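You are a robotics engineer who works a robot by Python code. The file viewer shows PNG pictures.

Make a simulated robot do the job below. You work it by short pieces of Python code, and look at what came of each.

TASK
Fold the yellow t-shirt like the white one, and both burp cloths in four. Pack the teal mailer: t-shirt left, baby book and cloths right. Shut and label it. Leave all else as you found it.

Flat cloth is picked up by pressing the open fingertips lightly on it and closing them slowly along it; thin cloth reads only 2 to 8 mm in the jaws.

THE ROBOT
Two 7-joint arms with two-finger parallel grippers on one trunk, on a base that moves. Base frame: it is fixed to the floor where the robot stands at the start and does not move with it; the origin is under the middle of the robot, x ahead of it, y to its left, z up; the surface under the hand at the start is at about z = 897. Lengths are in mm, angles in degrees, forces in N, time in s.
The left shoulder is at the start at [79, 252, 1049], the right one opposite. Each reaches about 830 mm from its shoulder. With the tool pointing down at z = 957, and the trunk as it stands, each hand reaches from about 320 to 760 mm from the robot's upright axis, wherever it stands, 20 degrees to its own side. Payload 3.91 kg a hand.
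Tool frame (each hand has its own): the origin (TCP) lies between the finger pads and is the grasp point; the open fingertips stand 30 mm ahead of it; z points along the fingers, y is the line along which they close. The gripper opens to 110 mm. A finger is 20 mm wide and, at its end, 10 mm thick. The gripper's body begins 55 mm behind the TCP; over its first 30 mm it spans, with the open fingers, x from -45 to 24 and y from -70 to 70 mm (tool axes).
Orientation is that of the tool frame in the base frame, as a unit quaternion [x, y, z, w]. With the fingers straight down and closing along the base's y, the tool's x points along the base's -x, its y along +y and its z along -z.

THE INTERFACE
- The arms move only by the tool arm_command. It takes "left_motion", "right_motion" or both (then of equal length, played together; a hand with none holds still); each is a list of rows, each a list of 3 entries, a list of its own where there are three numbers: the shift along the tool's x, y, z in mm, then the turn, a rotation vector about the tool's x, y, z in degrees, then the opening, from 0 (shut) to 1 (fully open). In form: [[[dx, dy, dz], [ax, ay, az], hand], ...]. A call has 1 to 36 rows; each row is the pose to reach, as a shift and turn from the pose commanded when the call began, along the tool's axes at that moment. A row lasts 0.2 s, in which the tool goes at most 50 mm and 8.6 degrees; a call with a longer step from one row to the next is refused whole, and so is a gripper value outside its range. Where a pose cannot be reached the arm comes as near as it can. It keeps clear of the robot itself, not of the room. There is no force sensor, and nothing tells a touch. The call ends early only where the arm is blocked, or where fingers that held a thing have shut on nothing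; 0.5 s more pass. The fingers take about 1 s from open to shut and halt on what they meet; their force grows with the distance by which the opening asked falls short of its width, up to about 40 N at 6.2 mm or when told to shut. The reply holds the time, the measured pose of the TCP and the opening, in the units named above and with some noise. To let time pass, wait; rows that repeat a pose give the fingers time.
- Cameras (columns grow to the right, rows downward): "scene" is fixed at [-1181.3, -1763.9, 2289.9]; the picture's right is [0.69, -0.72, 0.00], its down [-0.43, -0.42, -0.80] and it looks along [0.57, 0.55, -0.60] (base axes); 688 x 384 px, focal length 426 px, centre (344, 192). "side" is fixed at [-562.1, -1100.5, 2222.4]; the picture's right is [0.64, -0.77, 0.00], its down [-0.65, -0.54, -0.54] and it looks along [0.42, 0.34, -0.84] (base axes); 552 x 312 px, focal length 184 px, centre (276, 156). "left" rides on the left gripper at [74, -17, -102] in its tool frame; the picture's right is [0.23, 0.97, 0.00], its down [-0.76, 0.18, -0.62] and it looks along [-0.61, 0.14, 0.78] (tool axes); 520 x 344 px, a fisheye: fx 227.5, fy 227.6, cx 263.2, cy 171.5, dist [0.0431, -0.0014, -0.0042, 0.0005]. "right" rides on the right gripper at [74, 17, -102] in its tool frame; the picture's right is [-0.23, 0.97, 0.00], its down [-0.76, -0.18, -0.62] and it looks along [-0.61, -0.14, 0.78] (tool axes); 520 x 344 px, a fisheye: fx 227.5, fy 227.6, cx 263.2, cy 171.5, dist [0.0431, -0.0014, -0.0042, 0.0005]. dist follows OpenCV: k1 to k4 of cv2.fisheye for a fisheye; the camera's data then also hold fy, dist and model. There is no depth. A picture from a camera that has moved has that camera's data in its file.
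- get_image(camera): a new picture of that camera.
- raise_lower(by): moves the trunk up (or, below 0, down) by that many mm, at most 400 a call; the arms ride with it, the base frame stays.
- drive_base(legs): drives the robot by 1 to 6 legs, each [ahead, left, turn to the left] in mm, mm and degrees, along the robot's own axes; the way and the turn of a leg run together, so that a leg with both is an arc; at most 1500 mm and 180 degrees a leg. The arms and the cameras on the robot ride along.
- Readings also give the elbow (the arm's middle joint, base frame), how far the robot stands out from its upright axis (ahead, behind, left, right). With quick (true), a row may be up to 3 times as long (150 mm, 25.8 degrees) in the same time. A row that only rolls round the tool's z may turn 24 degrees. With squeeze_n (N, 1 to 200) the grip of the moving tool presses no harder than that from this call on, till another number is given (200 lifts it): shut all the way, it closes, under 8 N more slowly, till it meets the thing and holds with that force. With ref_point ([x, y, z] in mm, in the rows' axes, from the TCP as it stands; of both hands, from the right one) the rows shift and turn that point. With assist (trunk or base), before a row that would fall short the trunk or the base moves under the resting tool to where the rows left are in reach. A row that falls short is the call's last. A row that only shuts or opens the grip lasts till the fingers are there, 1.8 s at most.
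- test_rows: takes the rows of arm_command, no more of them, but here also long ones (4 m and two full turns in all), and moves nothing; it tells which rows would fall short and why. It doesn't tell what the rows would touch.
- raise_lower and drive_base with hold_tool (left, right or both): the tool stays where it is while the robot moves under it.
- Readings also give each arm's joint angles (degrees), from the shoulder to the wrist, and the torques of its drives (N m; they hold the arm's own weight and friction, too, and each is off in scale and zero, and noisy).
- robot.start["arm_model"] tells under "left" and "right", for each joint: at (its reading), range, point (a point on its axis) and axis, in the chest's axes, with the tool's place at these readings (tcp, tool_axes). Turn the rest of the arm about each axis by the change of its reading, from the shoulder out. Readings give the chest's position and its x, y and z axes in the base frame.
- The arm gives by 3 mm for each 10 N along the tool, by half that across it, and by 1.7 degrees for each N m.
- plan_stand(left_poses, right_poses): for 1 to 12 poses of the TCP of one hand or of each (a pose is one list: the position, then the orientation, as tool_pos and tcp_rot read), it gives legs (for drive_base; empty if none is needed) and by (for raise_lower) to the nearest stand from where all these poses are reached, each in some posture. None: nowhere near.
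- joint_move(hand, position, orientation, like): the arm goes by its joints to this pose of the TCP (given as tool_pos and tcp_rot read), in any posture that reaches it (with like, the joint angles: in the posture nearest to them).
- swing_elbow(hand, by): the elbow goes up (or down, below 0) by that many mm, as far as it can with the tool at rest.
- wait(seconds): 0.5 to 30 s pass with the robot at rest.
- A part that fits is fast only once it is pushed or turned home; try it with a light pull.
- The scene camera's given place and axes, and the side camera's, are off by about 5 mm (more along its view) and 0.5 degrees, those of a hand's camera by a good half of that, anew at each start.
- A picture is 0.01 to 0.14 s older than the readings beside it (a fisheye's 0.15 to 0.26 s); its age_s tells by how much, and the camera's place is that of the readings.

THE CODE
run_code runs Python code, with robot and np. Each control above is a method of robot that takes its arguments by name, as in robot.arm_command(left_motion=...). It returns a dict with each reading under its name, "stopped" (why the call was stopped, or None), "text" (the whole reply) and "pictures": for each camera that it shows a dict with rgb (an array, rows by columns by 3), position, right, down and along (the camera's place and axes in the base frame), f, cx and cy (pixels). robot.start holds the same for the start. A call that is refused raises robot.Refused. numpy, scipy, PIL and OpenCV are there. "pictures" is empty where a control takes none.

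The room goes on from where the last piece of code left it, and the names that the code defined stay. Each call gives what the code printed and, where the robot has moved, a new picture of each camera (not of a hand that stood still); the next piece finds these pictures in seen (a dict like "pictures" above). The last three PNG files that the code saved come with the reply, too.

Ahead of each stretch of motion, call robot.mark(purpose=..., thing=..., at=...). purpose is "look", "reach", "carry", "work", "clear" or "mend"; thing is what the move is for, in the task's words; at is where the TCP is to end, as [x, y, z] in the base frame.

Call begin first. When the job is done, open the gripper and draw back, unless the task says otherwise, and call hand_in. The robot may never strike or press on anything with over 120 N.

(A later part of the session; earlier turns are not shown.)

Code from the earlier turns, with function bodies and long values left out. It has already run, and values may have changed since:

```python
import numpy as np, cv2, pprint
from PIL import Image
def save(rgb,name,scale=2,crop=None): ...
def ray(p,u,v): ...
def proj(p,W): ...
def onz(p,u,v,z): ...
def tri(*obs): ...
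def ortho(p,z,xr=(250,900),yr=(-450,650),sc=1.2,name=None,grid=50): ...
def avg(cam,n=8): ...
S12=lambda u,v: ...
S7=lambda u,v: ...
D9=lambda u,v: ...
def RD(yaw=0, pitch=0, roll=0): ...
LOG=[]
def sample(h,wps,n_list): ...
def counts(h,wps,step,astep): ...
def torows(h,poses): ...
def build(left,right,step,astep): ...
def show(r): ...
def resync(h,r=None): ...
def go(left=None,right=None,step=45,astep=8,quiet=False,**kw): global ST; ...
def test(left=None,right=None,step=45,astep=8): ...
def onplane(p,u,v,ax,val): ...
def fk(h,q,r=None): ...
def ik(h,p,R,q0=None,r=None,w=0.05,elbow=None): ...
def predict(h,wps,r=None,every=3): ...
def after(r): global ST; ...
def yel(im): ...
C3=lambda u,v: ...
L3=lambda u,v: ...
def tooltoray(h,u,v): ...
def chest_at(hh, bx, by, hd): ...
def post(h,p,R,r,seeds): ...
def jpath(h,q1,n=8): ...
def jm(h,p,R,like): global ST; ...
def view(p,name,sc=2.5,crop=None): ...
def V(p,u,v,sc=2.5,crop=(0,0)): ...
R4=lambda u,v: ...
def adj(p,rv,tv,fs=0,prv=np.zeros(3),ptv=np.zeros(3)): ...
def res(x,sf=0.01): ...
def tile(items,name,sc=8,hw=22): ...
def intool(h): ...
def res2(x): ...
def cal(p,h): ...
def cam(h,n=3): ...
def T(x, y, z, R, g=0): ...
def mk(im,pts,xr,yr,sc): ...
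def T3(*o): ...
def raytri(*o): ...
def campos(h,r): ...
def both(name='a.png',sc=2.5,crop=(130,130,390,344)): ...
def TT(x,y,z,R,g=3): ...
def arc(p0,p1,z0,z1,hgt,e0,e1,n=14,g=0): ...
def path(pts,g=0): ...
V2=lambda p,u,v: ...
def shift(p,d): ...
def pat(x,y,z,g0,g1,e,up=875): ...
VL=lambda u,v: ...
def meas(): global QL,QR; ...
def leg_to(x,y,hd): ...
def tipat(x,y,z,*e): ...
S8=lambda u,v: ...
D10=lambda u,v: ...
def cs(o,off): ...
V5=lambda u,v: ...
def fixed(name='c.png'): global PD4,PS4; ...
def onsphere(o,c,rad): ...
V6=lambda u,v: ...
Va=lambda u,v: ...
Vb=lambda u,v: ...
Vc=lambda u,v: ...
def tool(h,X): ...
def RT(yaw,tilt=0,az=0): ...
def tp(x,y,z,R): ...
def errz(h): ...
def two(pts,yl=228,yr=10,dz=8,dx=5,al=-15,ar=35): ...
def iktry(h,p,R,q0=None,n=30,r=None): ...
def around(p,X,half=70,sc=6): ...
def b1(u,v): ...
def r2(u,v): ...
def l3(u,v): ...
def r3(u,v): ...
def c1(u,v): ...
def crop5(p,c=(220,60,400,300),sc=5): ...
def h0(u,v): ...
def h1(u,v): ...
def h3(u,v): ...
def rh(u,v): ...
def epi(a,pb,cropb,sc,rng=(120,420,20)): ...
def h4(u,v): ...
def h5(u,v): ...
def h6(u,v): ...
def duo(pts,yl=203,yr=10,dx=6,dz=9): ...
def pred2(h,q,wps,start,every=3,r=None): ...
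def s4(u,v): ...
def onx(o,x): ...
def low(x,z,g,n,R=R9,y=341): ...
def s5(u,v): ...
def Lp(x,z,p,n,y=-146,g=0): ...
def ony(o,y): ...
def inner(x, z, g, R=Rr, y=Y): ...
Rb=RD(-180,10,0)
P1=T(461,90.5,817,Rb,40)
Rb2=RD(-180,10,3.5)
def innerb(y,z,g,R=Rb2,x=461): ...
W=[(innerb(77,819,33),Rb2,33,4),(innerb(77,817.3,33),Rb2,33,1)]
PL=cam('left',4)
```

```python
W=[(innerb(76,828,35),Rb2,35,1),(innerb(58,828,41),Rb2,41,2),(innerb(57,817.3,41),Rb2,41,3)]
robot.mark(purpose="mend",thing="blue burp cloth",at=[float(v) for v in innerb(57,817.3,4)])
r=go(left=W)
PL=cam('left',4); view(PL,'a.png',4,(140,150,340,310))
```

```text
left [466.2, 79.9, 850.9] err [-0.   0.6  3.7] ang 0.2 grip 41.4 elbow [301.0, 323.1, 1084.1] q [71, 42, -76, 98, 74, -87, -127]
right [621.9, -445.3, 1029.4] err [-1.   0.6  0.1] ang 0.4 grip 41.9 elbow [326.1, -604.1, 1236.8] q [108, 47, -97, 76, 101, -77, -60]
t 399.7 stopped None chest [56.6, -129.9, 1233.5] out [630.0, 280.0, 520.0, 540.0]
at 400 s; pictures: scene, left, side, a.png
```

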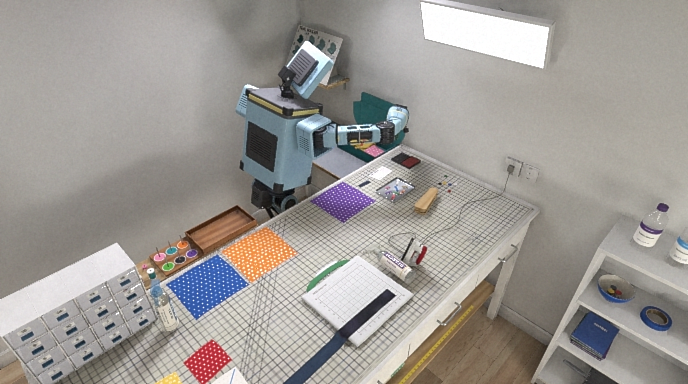

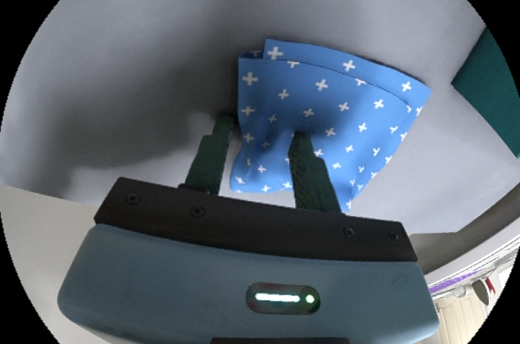

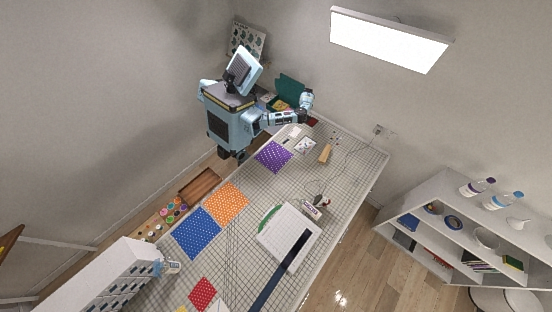

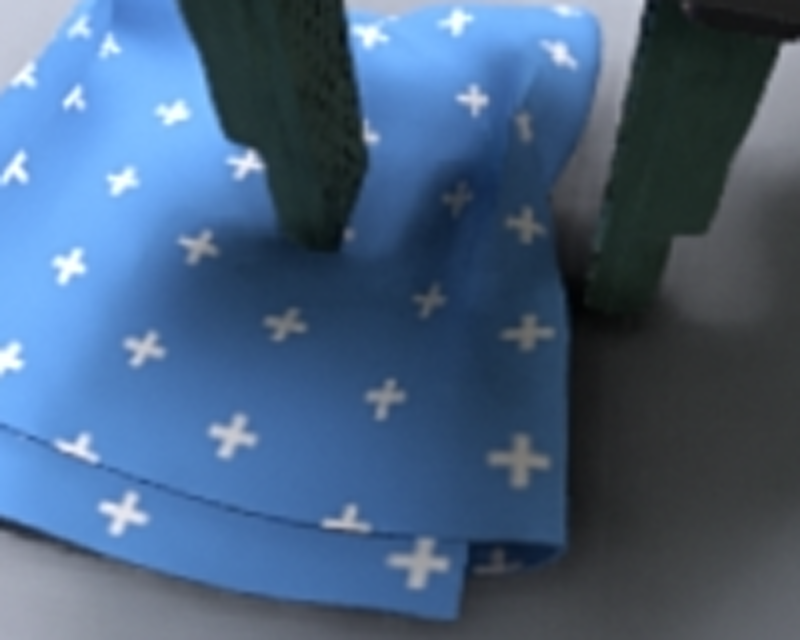

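```python
W=[(innerb(58,817.3,4),Rb2,4,10),(None,None,0,2)]
r=go(left=W)
PL=cam('left',4); view(PL,'a.png',4,(140,150,340,310))
```

```text
left [466.8, 62.6, 851.4] err [0.6 0.8 3.1] ang 0.5 grip 4.2 elbow [307.9, 313.0, 1080.1] q [71, 40, -76, 98, 73, -87, -125]
right [622.2, -445.3, 1029.5] err [-0.7  0.6  0.2] ang 0.4 grip 41.9 elbow [326.1, -604.1, 1236.8] q [108, 47, -97, 76, 101, -77, -60]
t 402.2 stopped None chest [57.0, -129.8, 1233.4] out [630.0, 280.0, 520.0, 540.0]
at 402 s; pictures: scene, left, side, a.png
```

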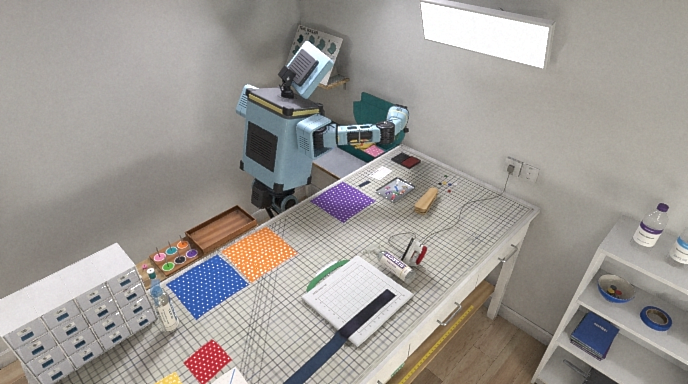

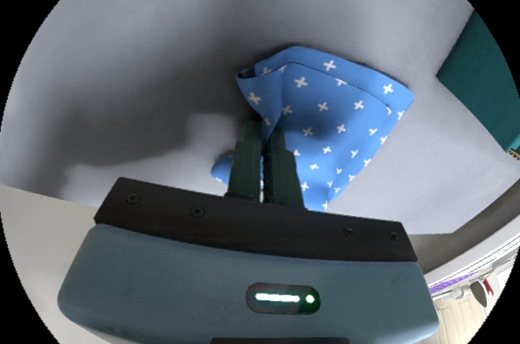

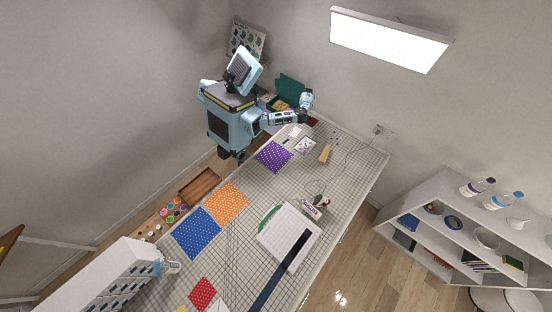

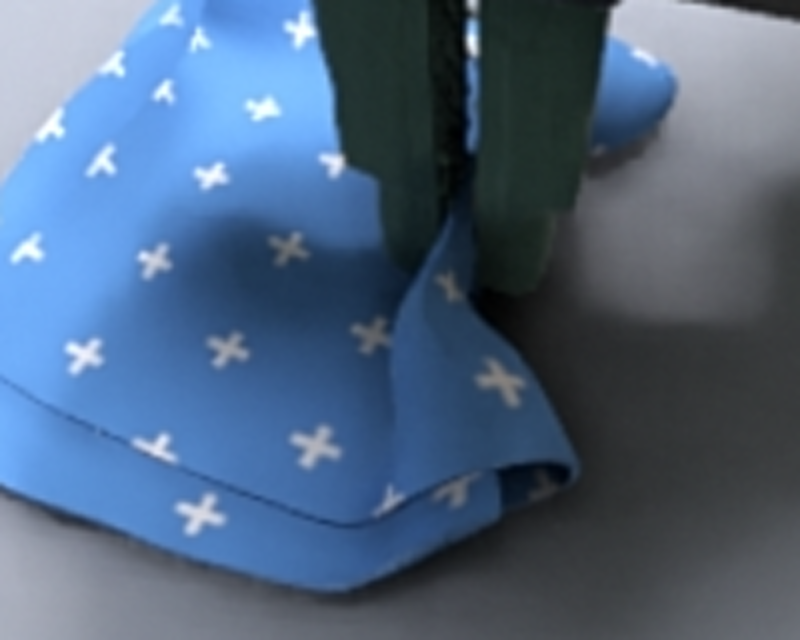

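```python
W=[(*tp(461,48,860,RD(-180,10,6)),0,2),(*tp(465,25,930,RD(-175,10,10)),0,3),(*tp(480,-10,1010,RD(-160,10,12)),0,3),(*tp(540,-150,1025,RD(-120,13,20)),0,7),(*tp(640,-285,1020,RD(-91,15,30)),0,6),(*tp(668,-289,975,RD(-91,15,34)),0,3)]
test(left=W)
robot.mark(purpose="carry",thing="blue burp cloth",at=[585,-283,880])
r=go(left=W)
PL=cam('left'); PR=cam('right'); view(PL,'a.png',2); view(PR,'b.png',4,(150,100,350,260))
Image.fromarray(cv2.resize(avg('side',6)['rgb'][80:125,270:315],None,fx=18,fy=18,interpolation=cv2.INTER_CUBIC)).save('c.png')
```

```text
24 rows: every row is in reach
left [652.2, -280.5, 1000.2] err [0.3 0.5 1.2] ang 0.5 grip 3.4 elbow [384.2, 31.0, 1137.0] q [87, -11, -74, 55, 42, -66, -30]
right [622.6, -445.3, 1029.7] err [-0.3  0.6  0.4] ang 0.4 grip 41.9 elbow [326.1, -604.1, 1236.8] q [108, 47, -97, 76, 101, -77, -60]
t 407.5 stopped None chest [57.1, -129.7, 1233.7] out [630.0, 280.0, 320.0, 540.0]
at 408 s; pictures: scene, left, side, a.png, b.png, c.png
```

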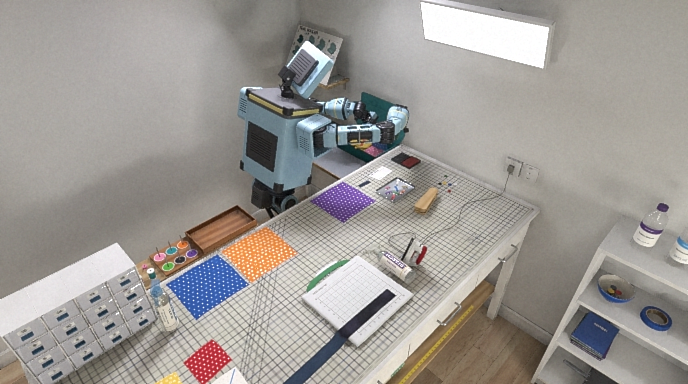

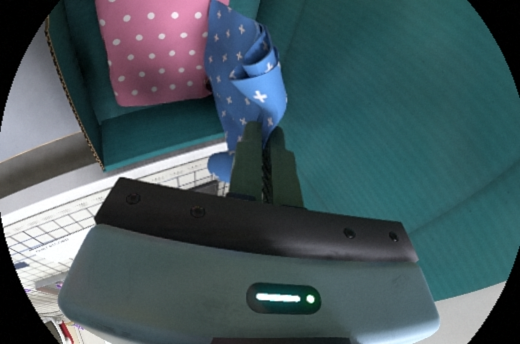

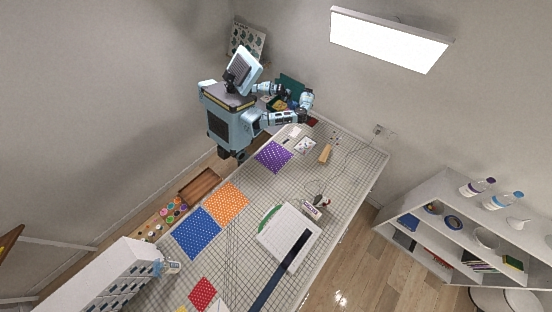

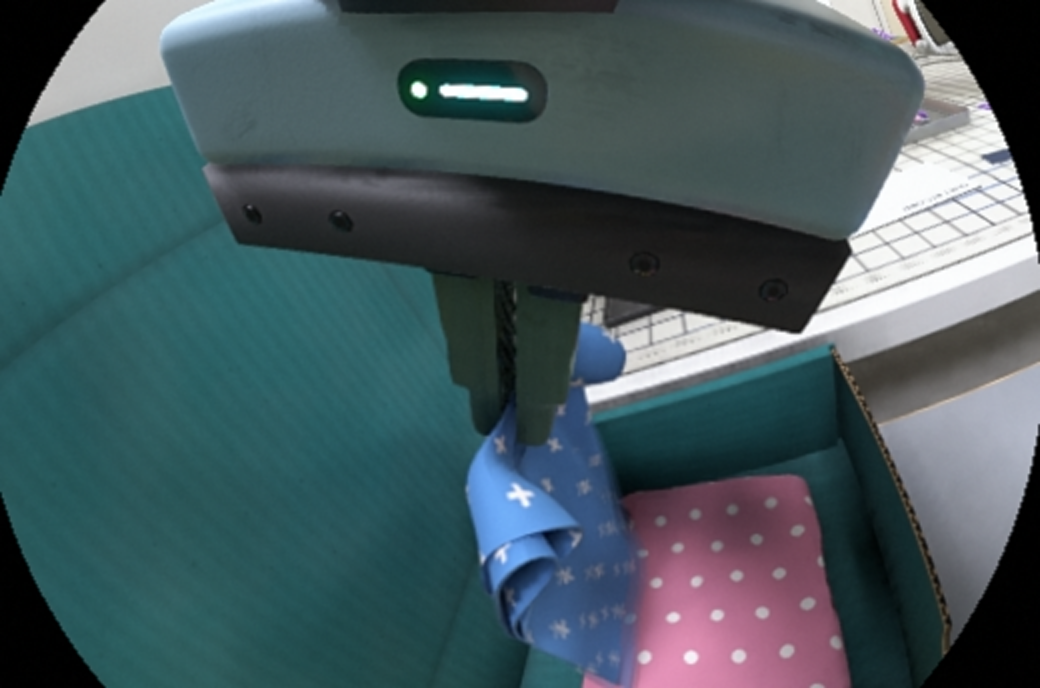

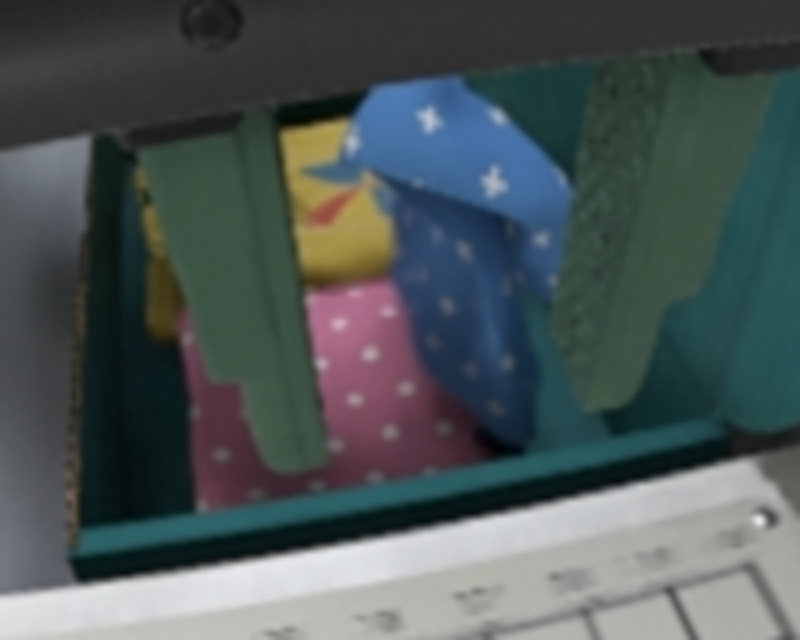

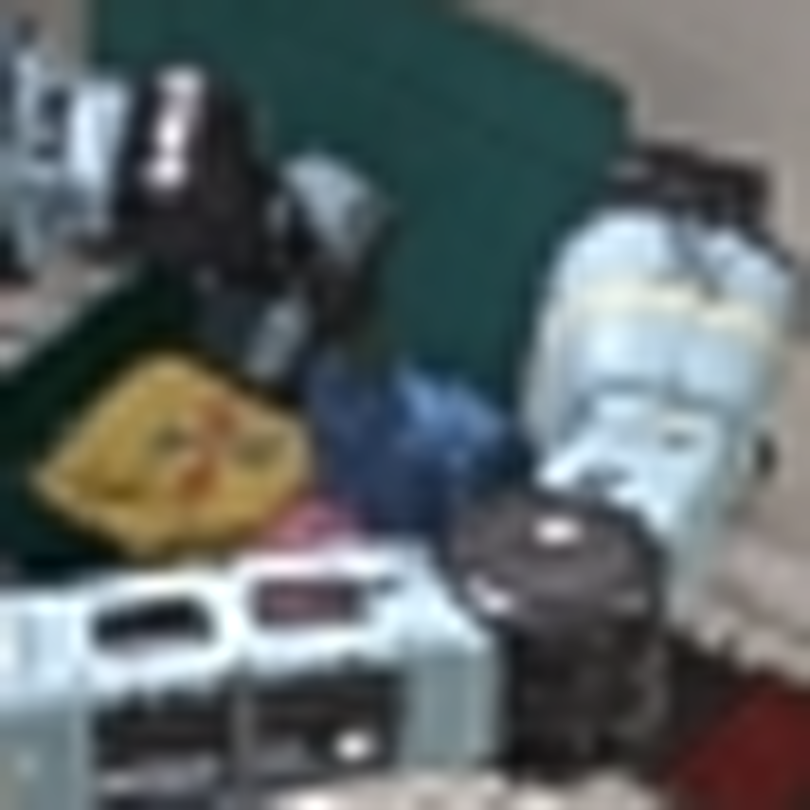

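```python
PL=cam('left',4); PR=cam('right',4); view(PL,'a.png',4,(200,150,400,344)); view(PR,'b.png',6,(200,105,330,235))
```

```text
at 408 s; pictures: a.png, b.png
```

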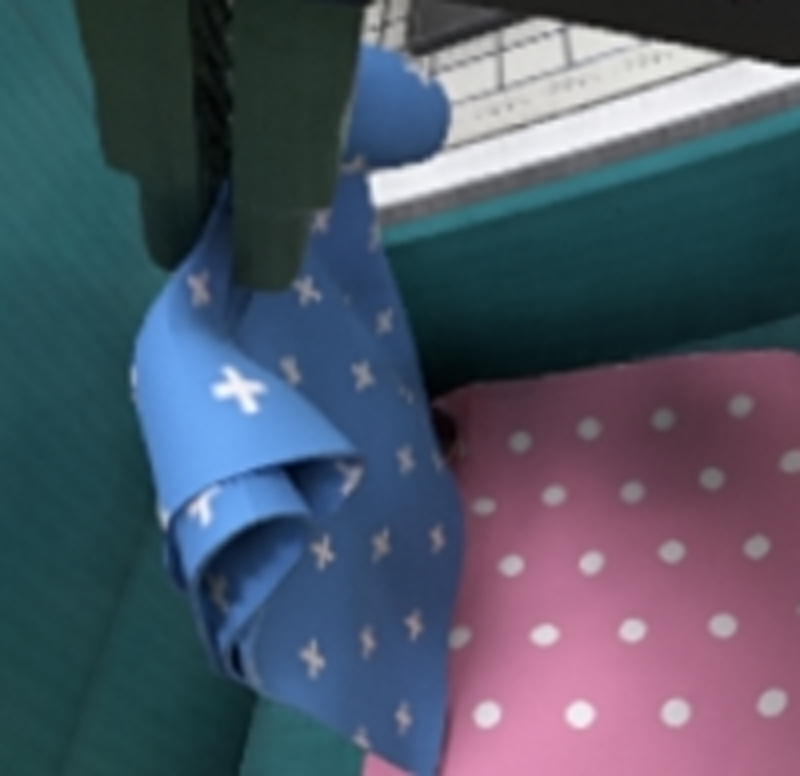

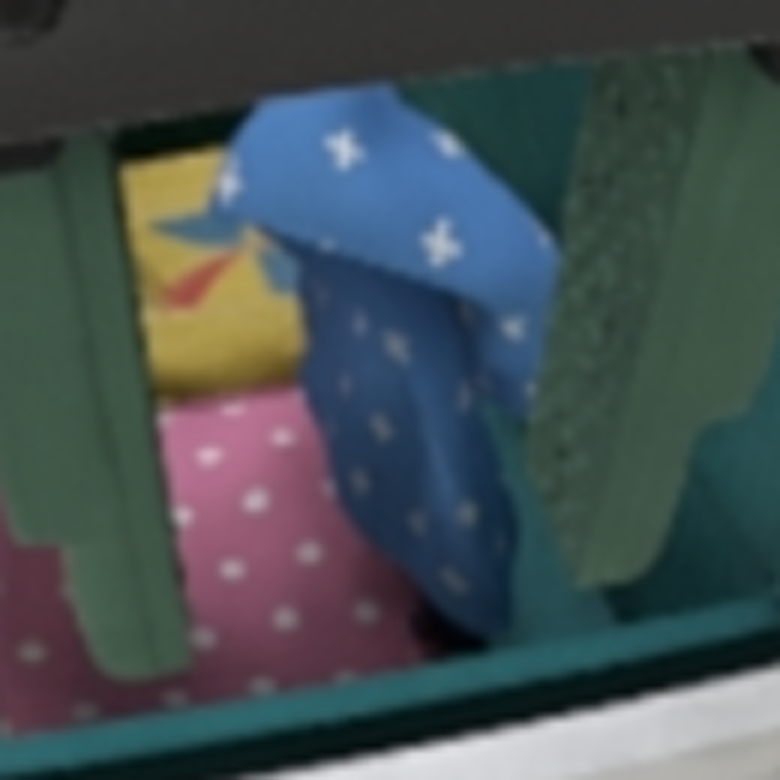

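```python
PRs=dict(PR); PRs['position']=np.array(PR['position'])-np.array([7,-7,8])
for uv in [(432,774),(462,520),(410,360),(375,230)]: print(uv,[onz(*V(PL,*uv,4,(200,150)),z).round().tolist() for z in(860,875,890,920)])
for uv in [(490,640),(345,510),(305,375),(512,520),(525,420)]: print(uv,[onz(*V(PRs,*uv,6,(200,105)),z).round().tolist() for z in(860,875,890,920)])
print(tri(V(PL,436,538,4,(200,150)),V(PRs,360,482,6,(200,105))),tri(V(PL,405,458,4,(200,150)),V(PRs,418,522,6,(200,105))))
```

```text
(432, 774) [[668.0, -230.0, 860.0], [663.0, -226.0, 875.0], [657.0, -223.0, 890.0], [646.0, -215.0, 920.0]]
(462, 520) [[666.0, -295.0, 860.0], [660.0, -286.0, 875.0], [655.0, -278.0, 890.0], [644.0, -260.0, 920.0]]
(410, 360) [[684.0, -352.0, 860.0], [677.0, -339.0, 875.0], [670.0, -326.0, 890.0], [657.0, -300.0, 920.0]]
(375, 230) [[701.0, -416.0, 860.0], [693.0, -398.0, 875.0], [685.0, -380.0, 890.0], [669.0, -344.0, 920.0]]
(490, 640) [[681.0, -346.0, 860.0], [675.0, -358.0, 875.0], [669.0, -369.0, 890.0], [657.0, -393.0, 920.0]]
(345, 510) [[659.0, -296.0, 860.0], [655.0, -311.0, 875.0], [650.0, -326.0, 890.0], [641.0, -355.0, 920.0]]
(305, 375) [[663.0, -241.0, 860.0], [658.0, -259.0, 875.0], [653.0, -277.0, 890.0], [644.0, -314.0, 920.0]]
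(512, 520) [[700.0, -310.0, 860.0], [693.0, -324.0, 875.0], [686.0, -338.0, 890.0], [672.0, -365.0, 920.0]]
(525, 420) [[717.0, -274.0, 860.0], [709.0, -290.0, 875.0], [701.0, -306.0, 890.0], [685.0, -338.0, 920.0]]
(array([ 668.1, -288.9,  862.8]), [3.0, 3.0]) (array([ 676.3, -311.1,  867.9]), [3.0, 3.0])
at 408 s; pictures: none, as the robot has not moved
```

```python
Y=-288
W=[(*tp(700,Y,962,RD(-91,15,35)),0,4),(*tp(697,Y,948,RD(-91,15,35)),0,2),(*tp(682,Y,937,RD(-91,15,34)),0,2),(*tp(655,Y,920,RD(-91,15,32)),0,3)]
test(left=W)
r=go(left=W)
PL=cam('left'); PR=cam('right'); view(PL,'a.png',4,(170,150,370,344)); view(PR,'b.png',6,(200,115,330,245))
```

```text
11 rows: every row is in reach
left [639.7, -279.7, 945.1] err [-0.1  0.3  0.5] ang 0.3 grip 3.4 elbow [376.9, 31.0, 1113.0] q [83, -11, -77, 54, 41, -62, -28]
right [622.5, -445.5, 1029.5] err [-0.4  0.4  0.2] ang 0.4 grip 41.9 elbow [326.1, -604.1, 1236.8] q [108, 47, -97, 76, 101, -77, -60]
t 410.9 stopped None chest [57.3, -129.7, 1233.2] out [630.0, 280.0, 320.0, 540.0]
at 411 s; pictures: scene, left, side, a.png, b.png
```

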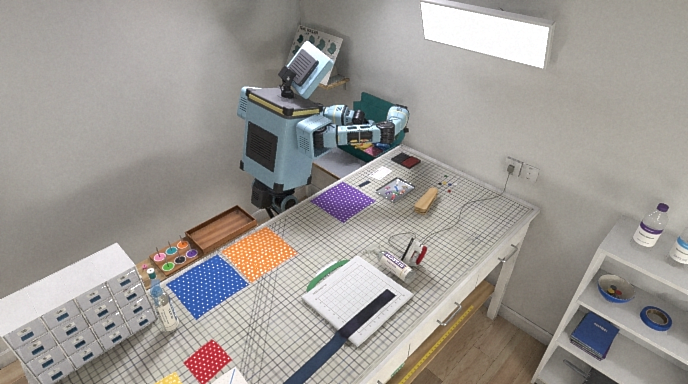

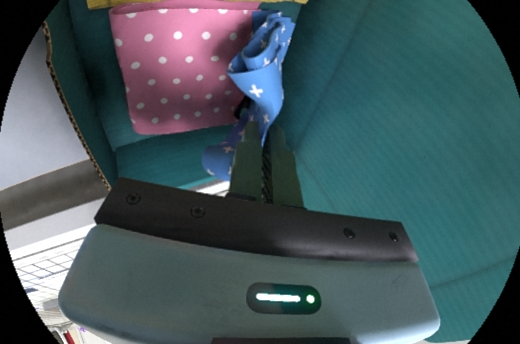

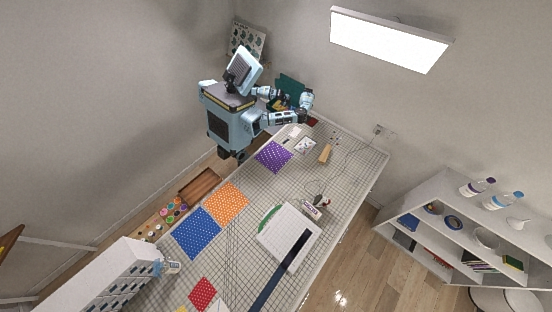

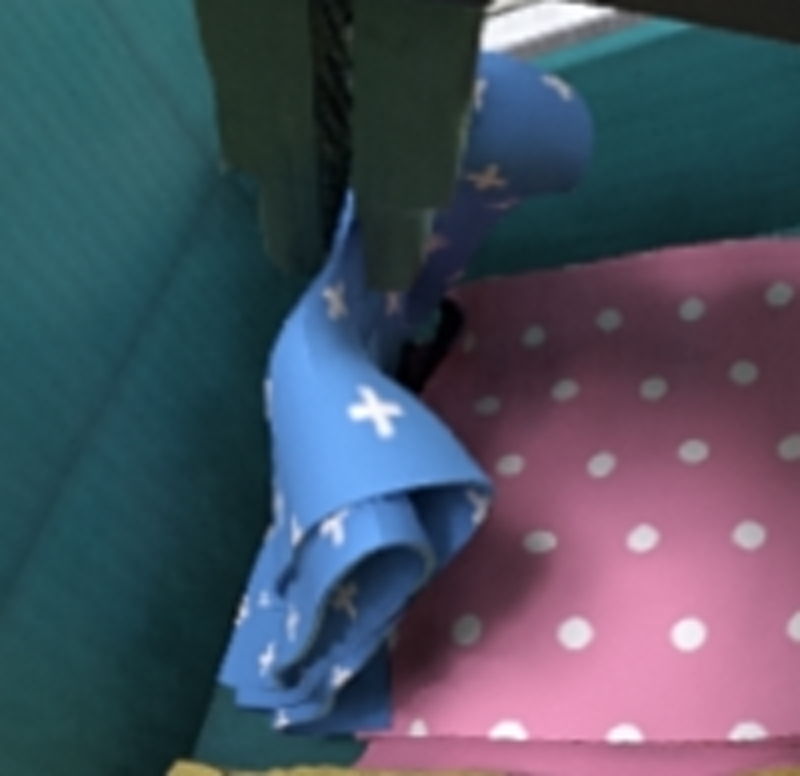

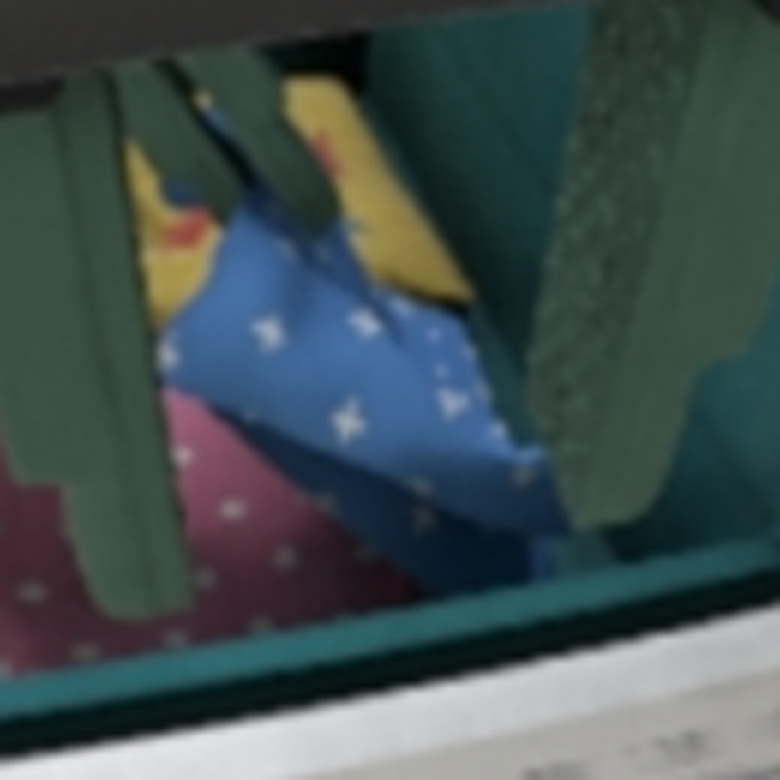

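```python
PL=cam('left',8); view(PL,'a.png',10,(210,265,300,344))
for uv in [(392,730),(300,730),(277,725),(238,705),(222,680),(390,645),(358,738)]: print(uv,[onz(*V(PL,*uv,4,(170,150)),z).round().tolist() for z in(825,835,850,865)])
```

```text
(392, 730) [[682.0, -233.0, 825.0], [677.0, -230.0, 835.0], [669.0, -225.0, 850.0], [660.0, -221.0, 865.0]]
(300, 730) [[705.0, -231.0, 825.0], [699.0, -228.0, 835.0], [688.0, -224.0, 850.0], [678.0, -220.0, 865.0]]
(277, 725) [[712.0, -232.0, 825.0], [705.0, -229.0, 835.0], [694.0, -225.0, 850.0], [683.0, -220.0, 865.0]]
(238, 705) [[724.0, -236.0, 825.0], [717.0, -233.0, 835.0], [705.0, -228.0, 850.0], [693.0, -224.0, 865.0]]
(222, 680) [[731.0, -242.0, 825.0], [723.0, -239.0, 835.0], [711.0, -234.0, 850.0], [698.0, -228.0, 865.0]]
(390, 645) [[687.0, -253.0, 825.0], [681.0, -249.0, 835.0], [673.0, -243.0, 850.0], [664.0, -237.0, 865.0]]
(358, 738) [[690.0, -230.0, 825.0], [684.0, -228.0, 835.0], [675.0, -223.0, 850.0], [666.0, -219.0, 865.0]]
at 411 s; pictures: a.png
```

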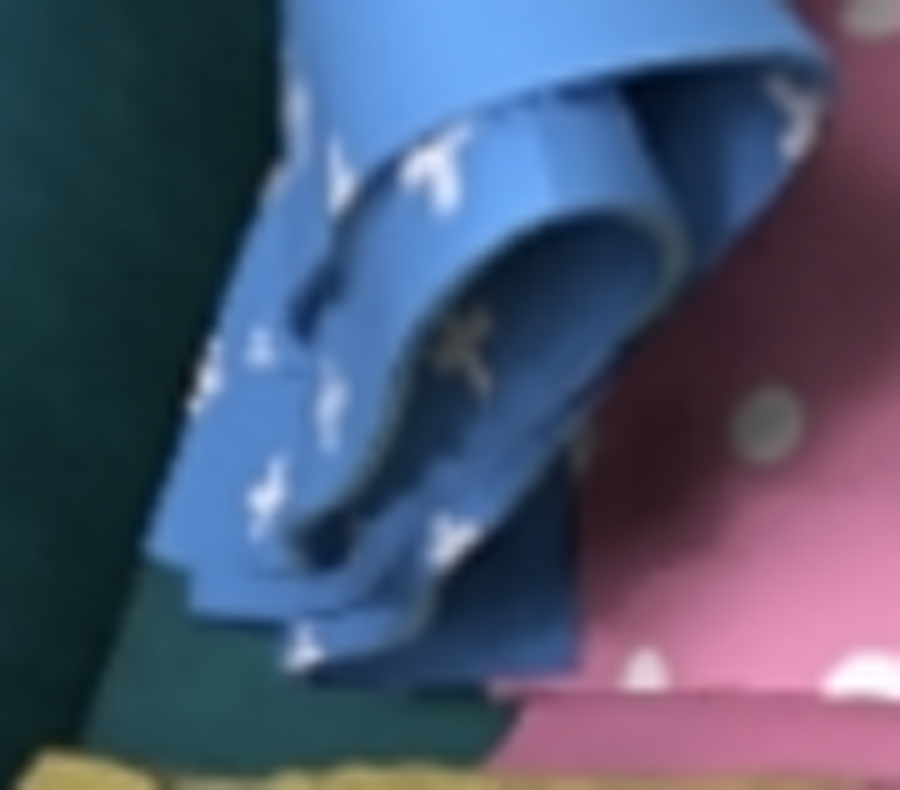

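```python
W=[(*tp(632,Y,925,RD(-91,15,32)),0,3),(*tp(612,Y,925,RD(-91,15,32)),0,3)]
r=go(left=W)
PL=cam('left'); PR=cam('right'); view(PL,'a.png',4,(150,150,350,344)); view(PR,'b.png',6,(170,115,310,245))
```

```text
left [596.7, -279.4, 950.3] err [-0.1  0.6  0.7] ang 0.2 grip 3.4 elbow [378.1, 55.0, 1100.1] q [81, -7, -79, 68, 37, -69, -20]
right [622.5, -445.4, 1029.5] err [-0.4  0.5  0.2] ang 0.4 grip 41.9 elbow [326.1, -604.1, 1236.8] q [108, 47, -97, 76, 101, -77, -60]
t 412.5 stopped None chest [57.3, -129.7, 1233.2] out [630.0, 280.0, 310.0, 540.0]
at 413 s; pictures: scene, left, side, a.png, b.png
```

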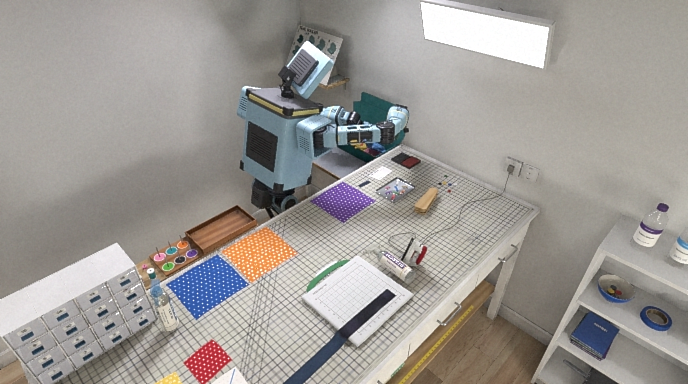

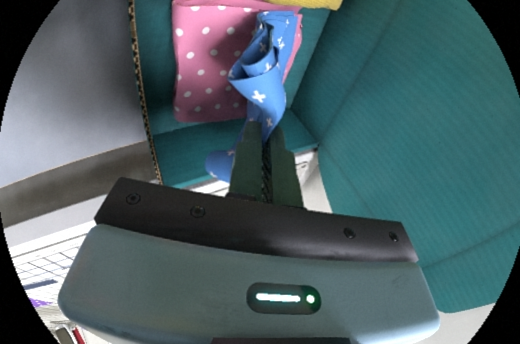

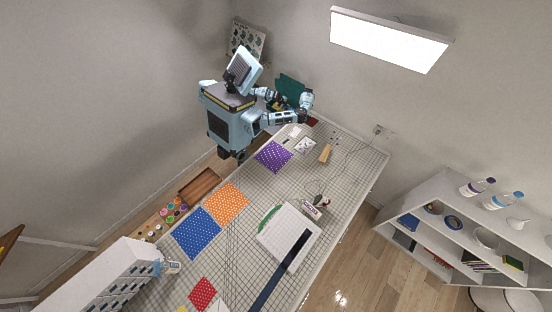

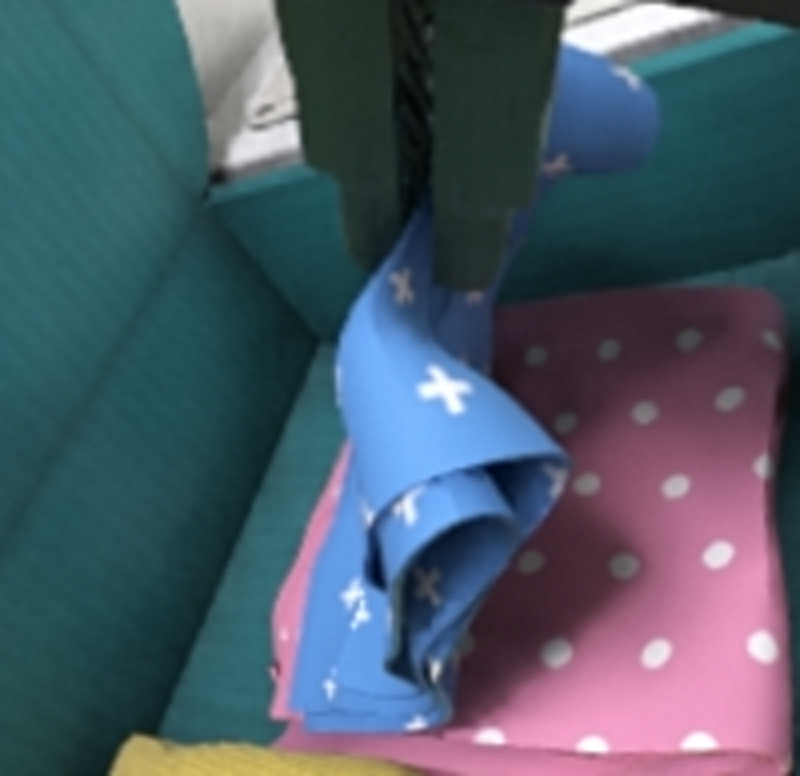

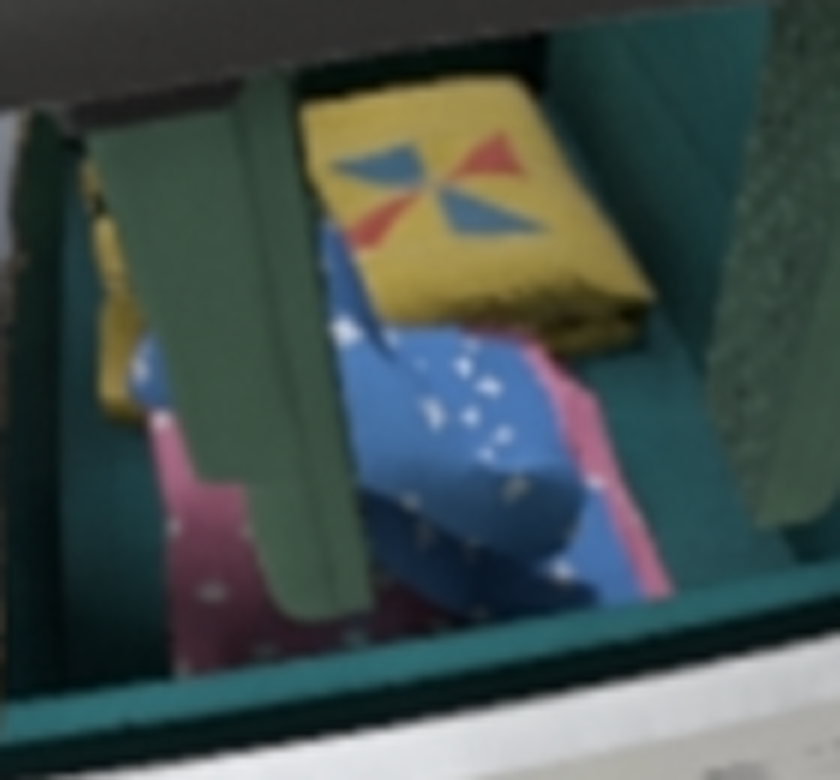

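```python
W=[(*tp(599,Y,897,RD(-91,15,27)),0,3),(*tp(588,Y,872,RD(-91,15,20)),0,3),(*tp(584,Y,853,RD(-91,15,14)),0,3)]
test(left=W)
r=go(left=W)
PL=cam('left'); PR=cam('right'); view(PL,'a.png',2); view(PR,'b.png',6,(170,115,310,245))
```

```text
9 rows: every row is in reach
left [576.7, -280.0, 882.3] err [-0.4  0.1  1.2] ang 0.2 grip 3.4 elbow [361.8, 26.1, 1083.0] q [77, -12, -74, 53, 51, -69, -31]
right [622.5, -445.4, 1029.5] err [-0.4  0.5  0.2] ang 0.4 grip 41.9 elbow [326.1, -604.1, 1236.8] q [108, 47, -97, 76, 101, -77, -60]
t 414.9 stopped None chest [57.3, -129.7, 1233.2] out [630.0, 280.0, 320.0, 540.0]
at 415 s; pictures: scene, left, side, a.png, b.png
```

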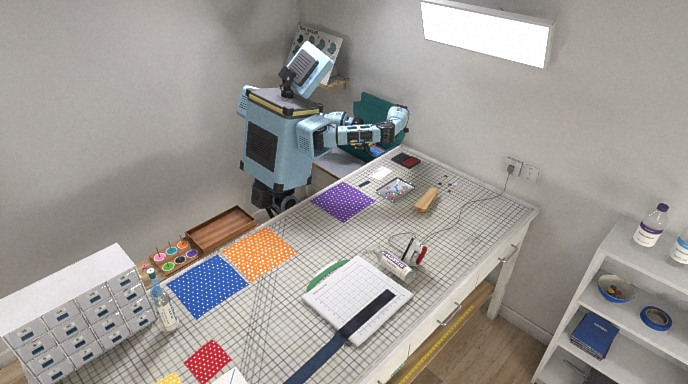

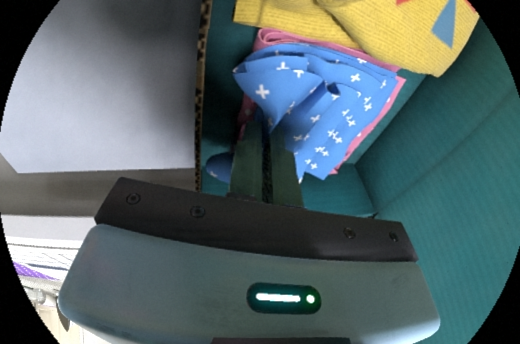

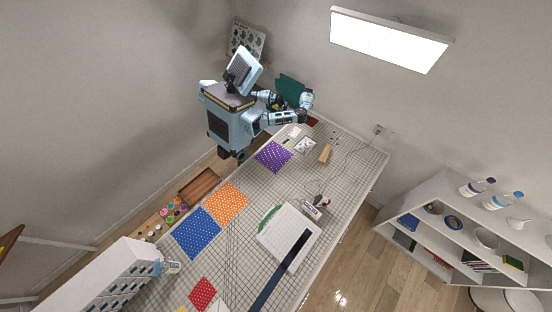

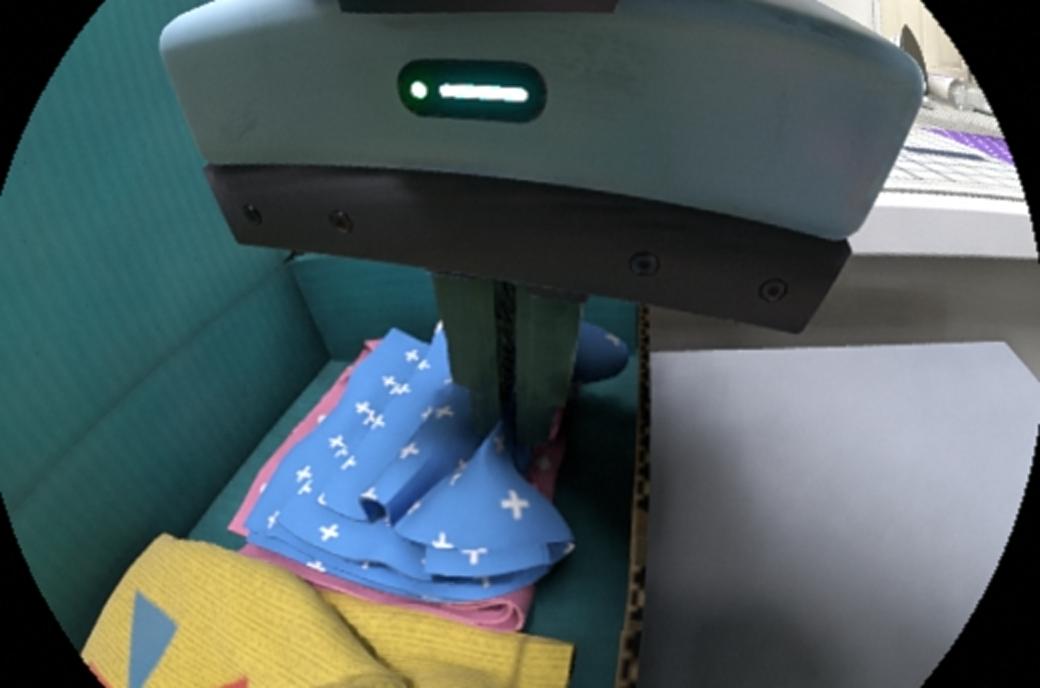

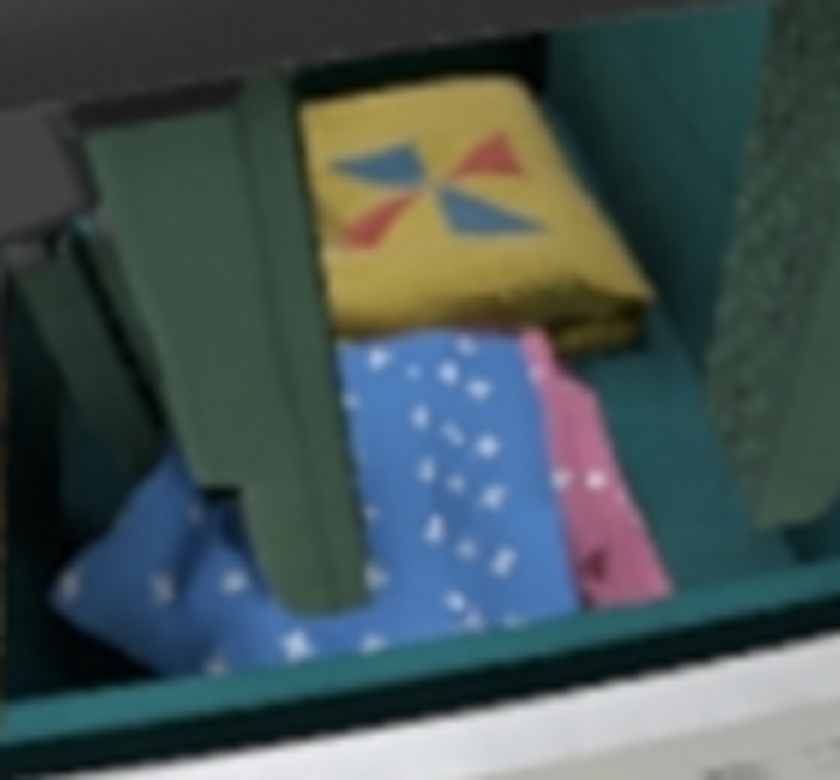

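```python
Rr=RD(-91,15,14)
W=[(inner(592,846,12,Rr,Y),Rr,12,2),(inner(612,844,30,Rr,Y),Rr,30,3),(inner(616,880,30,Rr,Y),Rr,30,2),(*tp(615,-280,905,RD(-91,15,18)),30,2)]
test(left=W)
robot.mark(purpose="clear",thing="blue burp cloth",at=[float(v) for v in W[-1][0]])
r=go(left=W)
PL=cam('left'); PR=cam('right'); view(PL,'a.png',4,(130,160,350,344)); view(PR,'b.png',6,(170,115,310,245)); ortho(PL,846,(520,780),(-420,-160),3.2,'c.png',20);
```

```text
9 rows: every row is in reach
left [606.0, -271.7, 933.9] err [-0.2  0.4  1.3] ang 0.4 grip 29.8 elbow [376.6, 33.2, 1111.8] q [82, -10, -74, 54, 53, -70, -32]
right [622.5, -445.4, 1029.6] err [-0.4  0.5  0.3] ang 0.4 grip 41.9 elbow [326.1, -604.1, 1236.8] q [108, 47, -97, 76, 101, -77, -60]
t 417.2 stopped None chest [57.2, -129.7, 1233.4] out [630.0, 280.0, 320.0, 540.0]
at 417 s; pictures: scene, left, side, a.png, b.png, c.png
```

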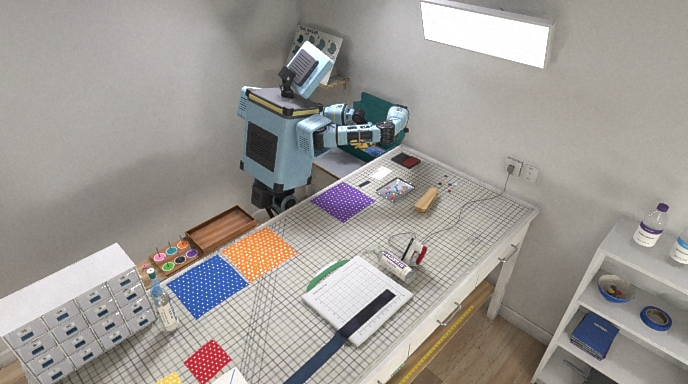

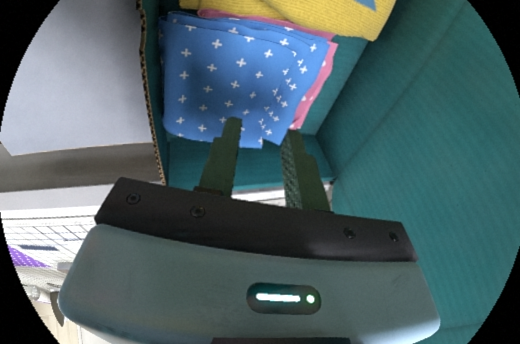

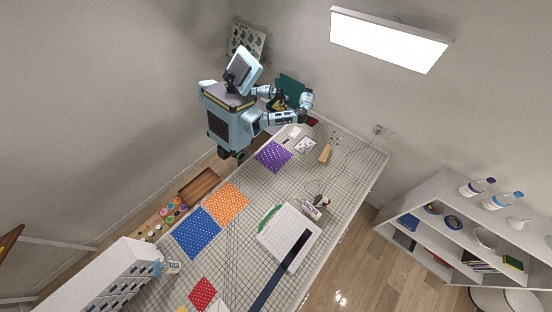

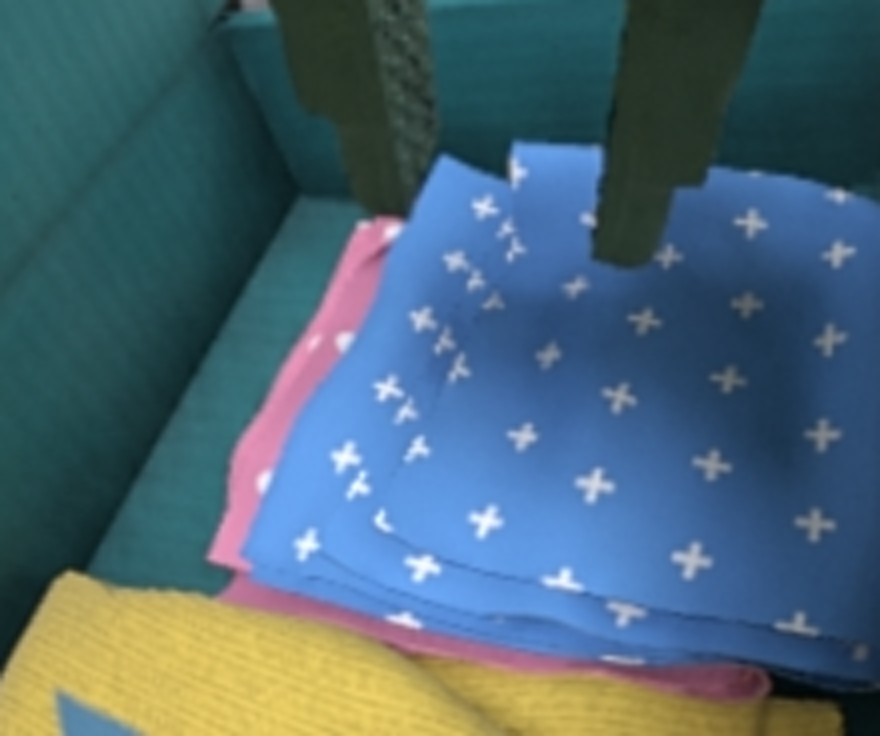

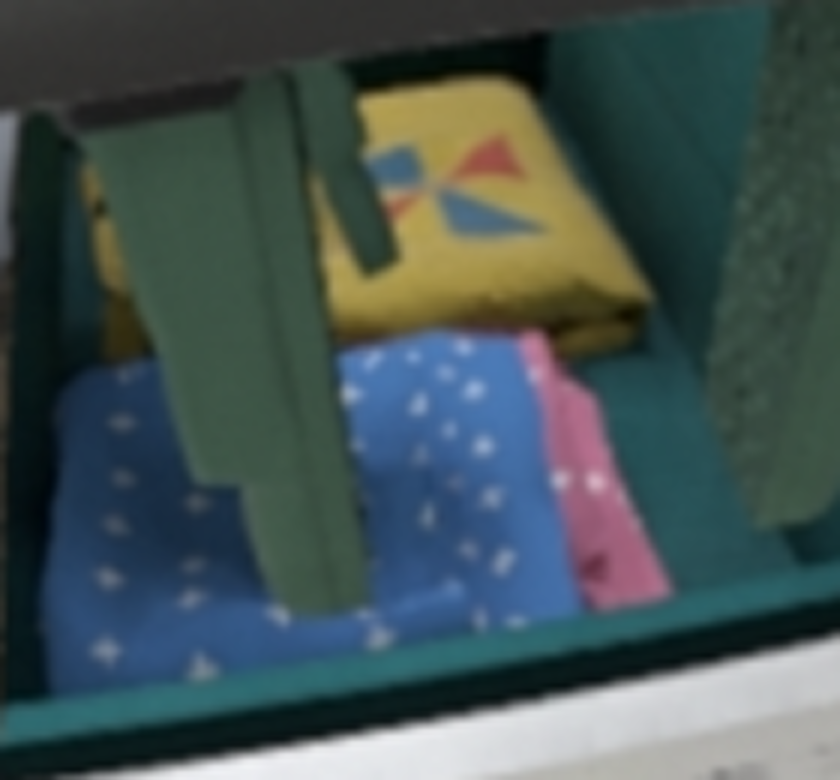

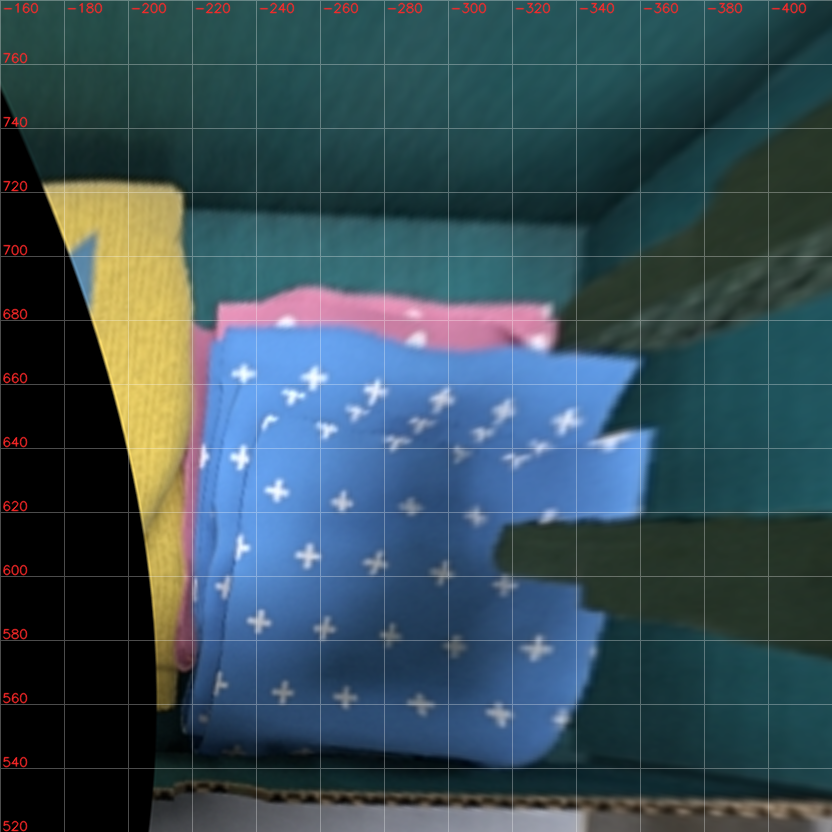

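```python
Rs=RD(-91,18,32)
W=[(T(626,-289,862,RD(-91,17,28)),RD(-91,17,28),0,3),(T(627,-289,844,Rs),Rs,0,3),(T(658,-284,844,Rs),Rs,0,5)]
test(left=W)
robot.mark(purpose="work",thing="blue burp cloth",at=[float(v) for v in W[-1][0]])
r=go(left=W)
PL=cam('left'); PR=cam('right'); view(PL,'a.png',2); view(PR,'b.png',6,(170,115,310,245))
```

```text
11 rows: every row is in reach
left [643.4, -274.2, 872.0] err [0.4 0.3 1.3] ang 0.1 grip 0.0 elbow [361.1, 23.9, 1081.9] q [76, -12, -78, 45, 40, -50, -32]
right [622.5, -445.5, 1029.6] err [-0.4  0.4  0.3] ang 0.4 grip 41.9 elbow [326.1, -604.1, 1236.8] q [108, 47, -97, 76, 101, -77, -60]
t 419.8 stopped None chest [57.1, -129.8, 1233.4] out [630.0, 280.0, 320.0, 540.0]
at 420 s; pictures: scene, left, side, a.png, b.png
```

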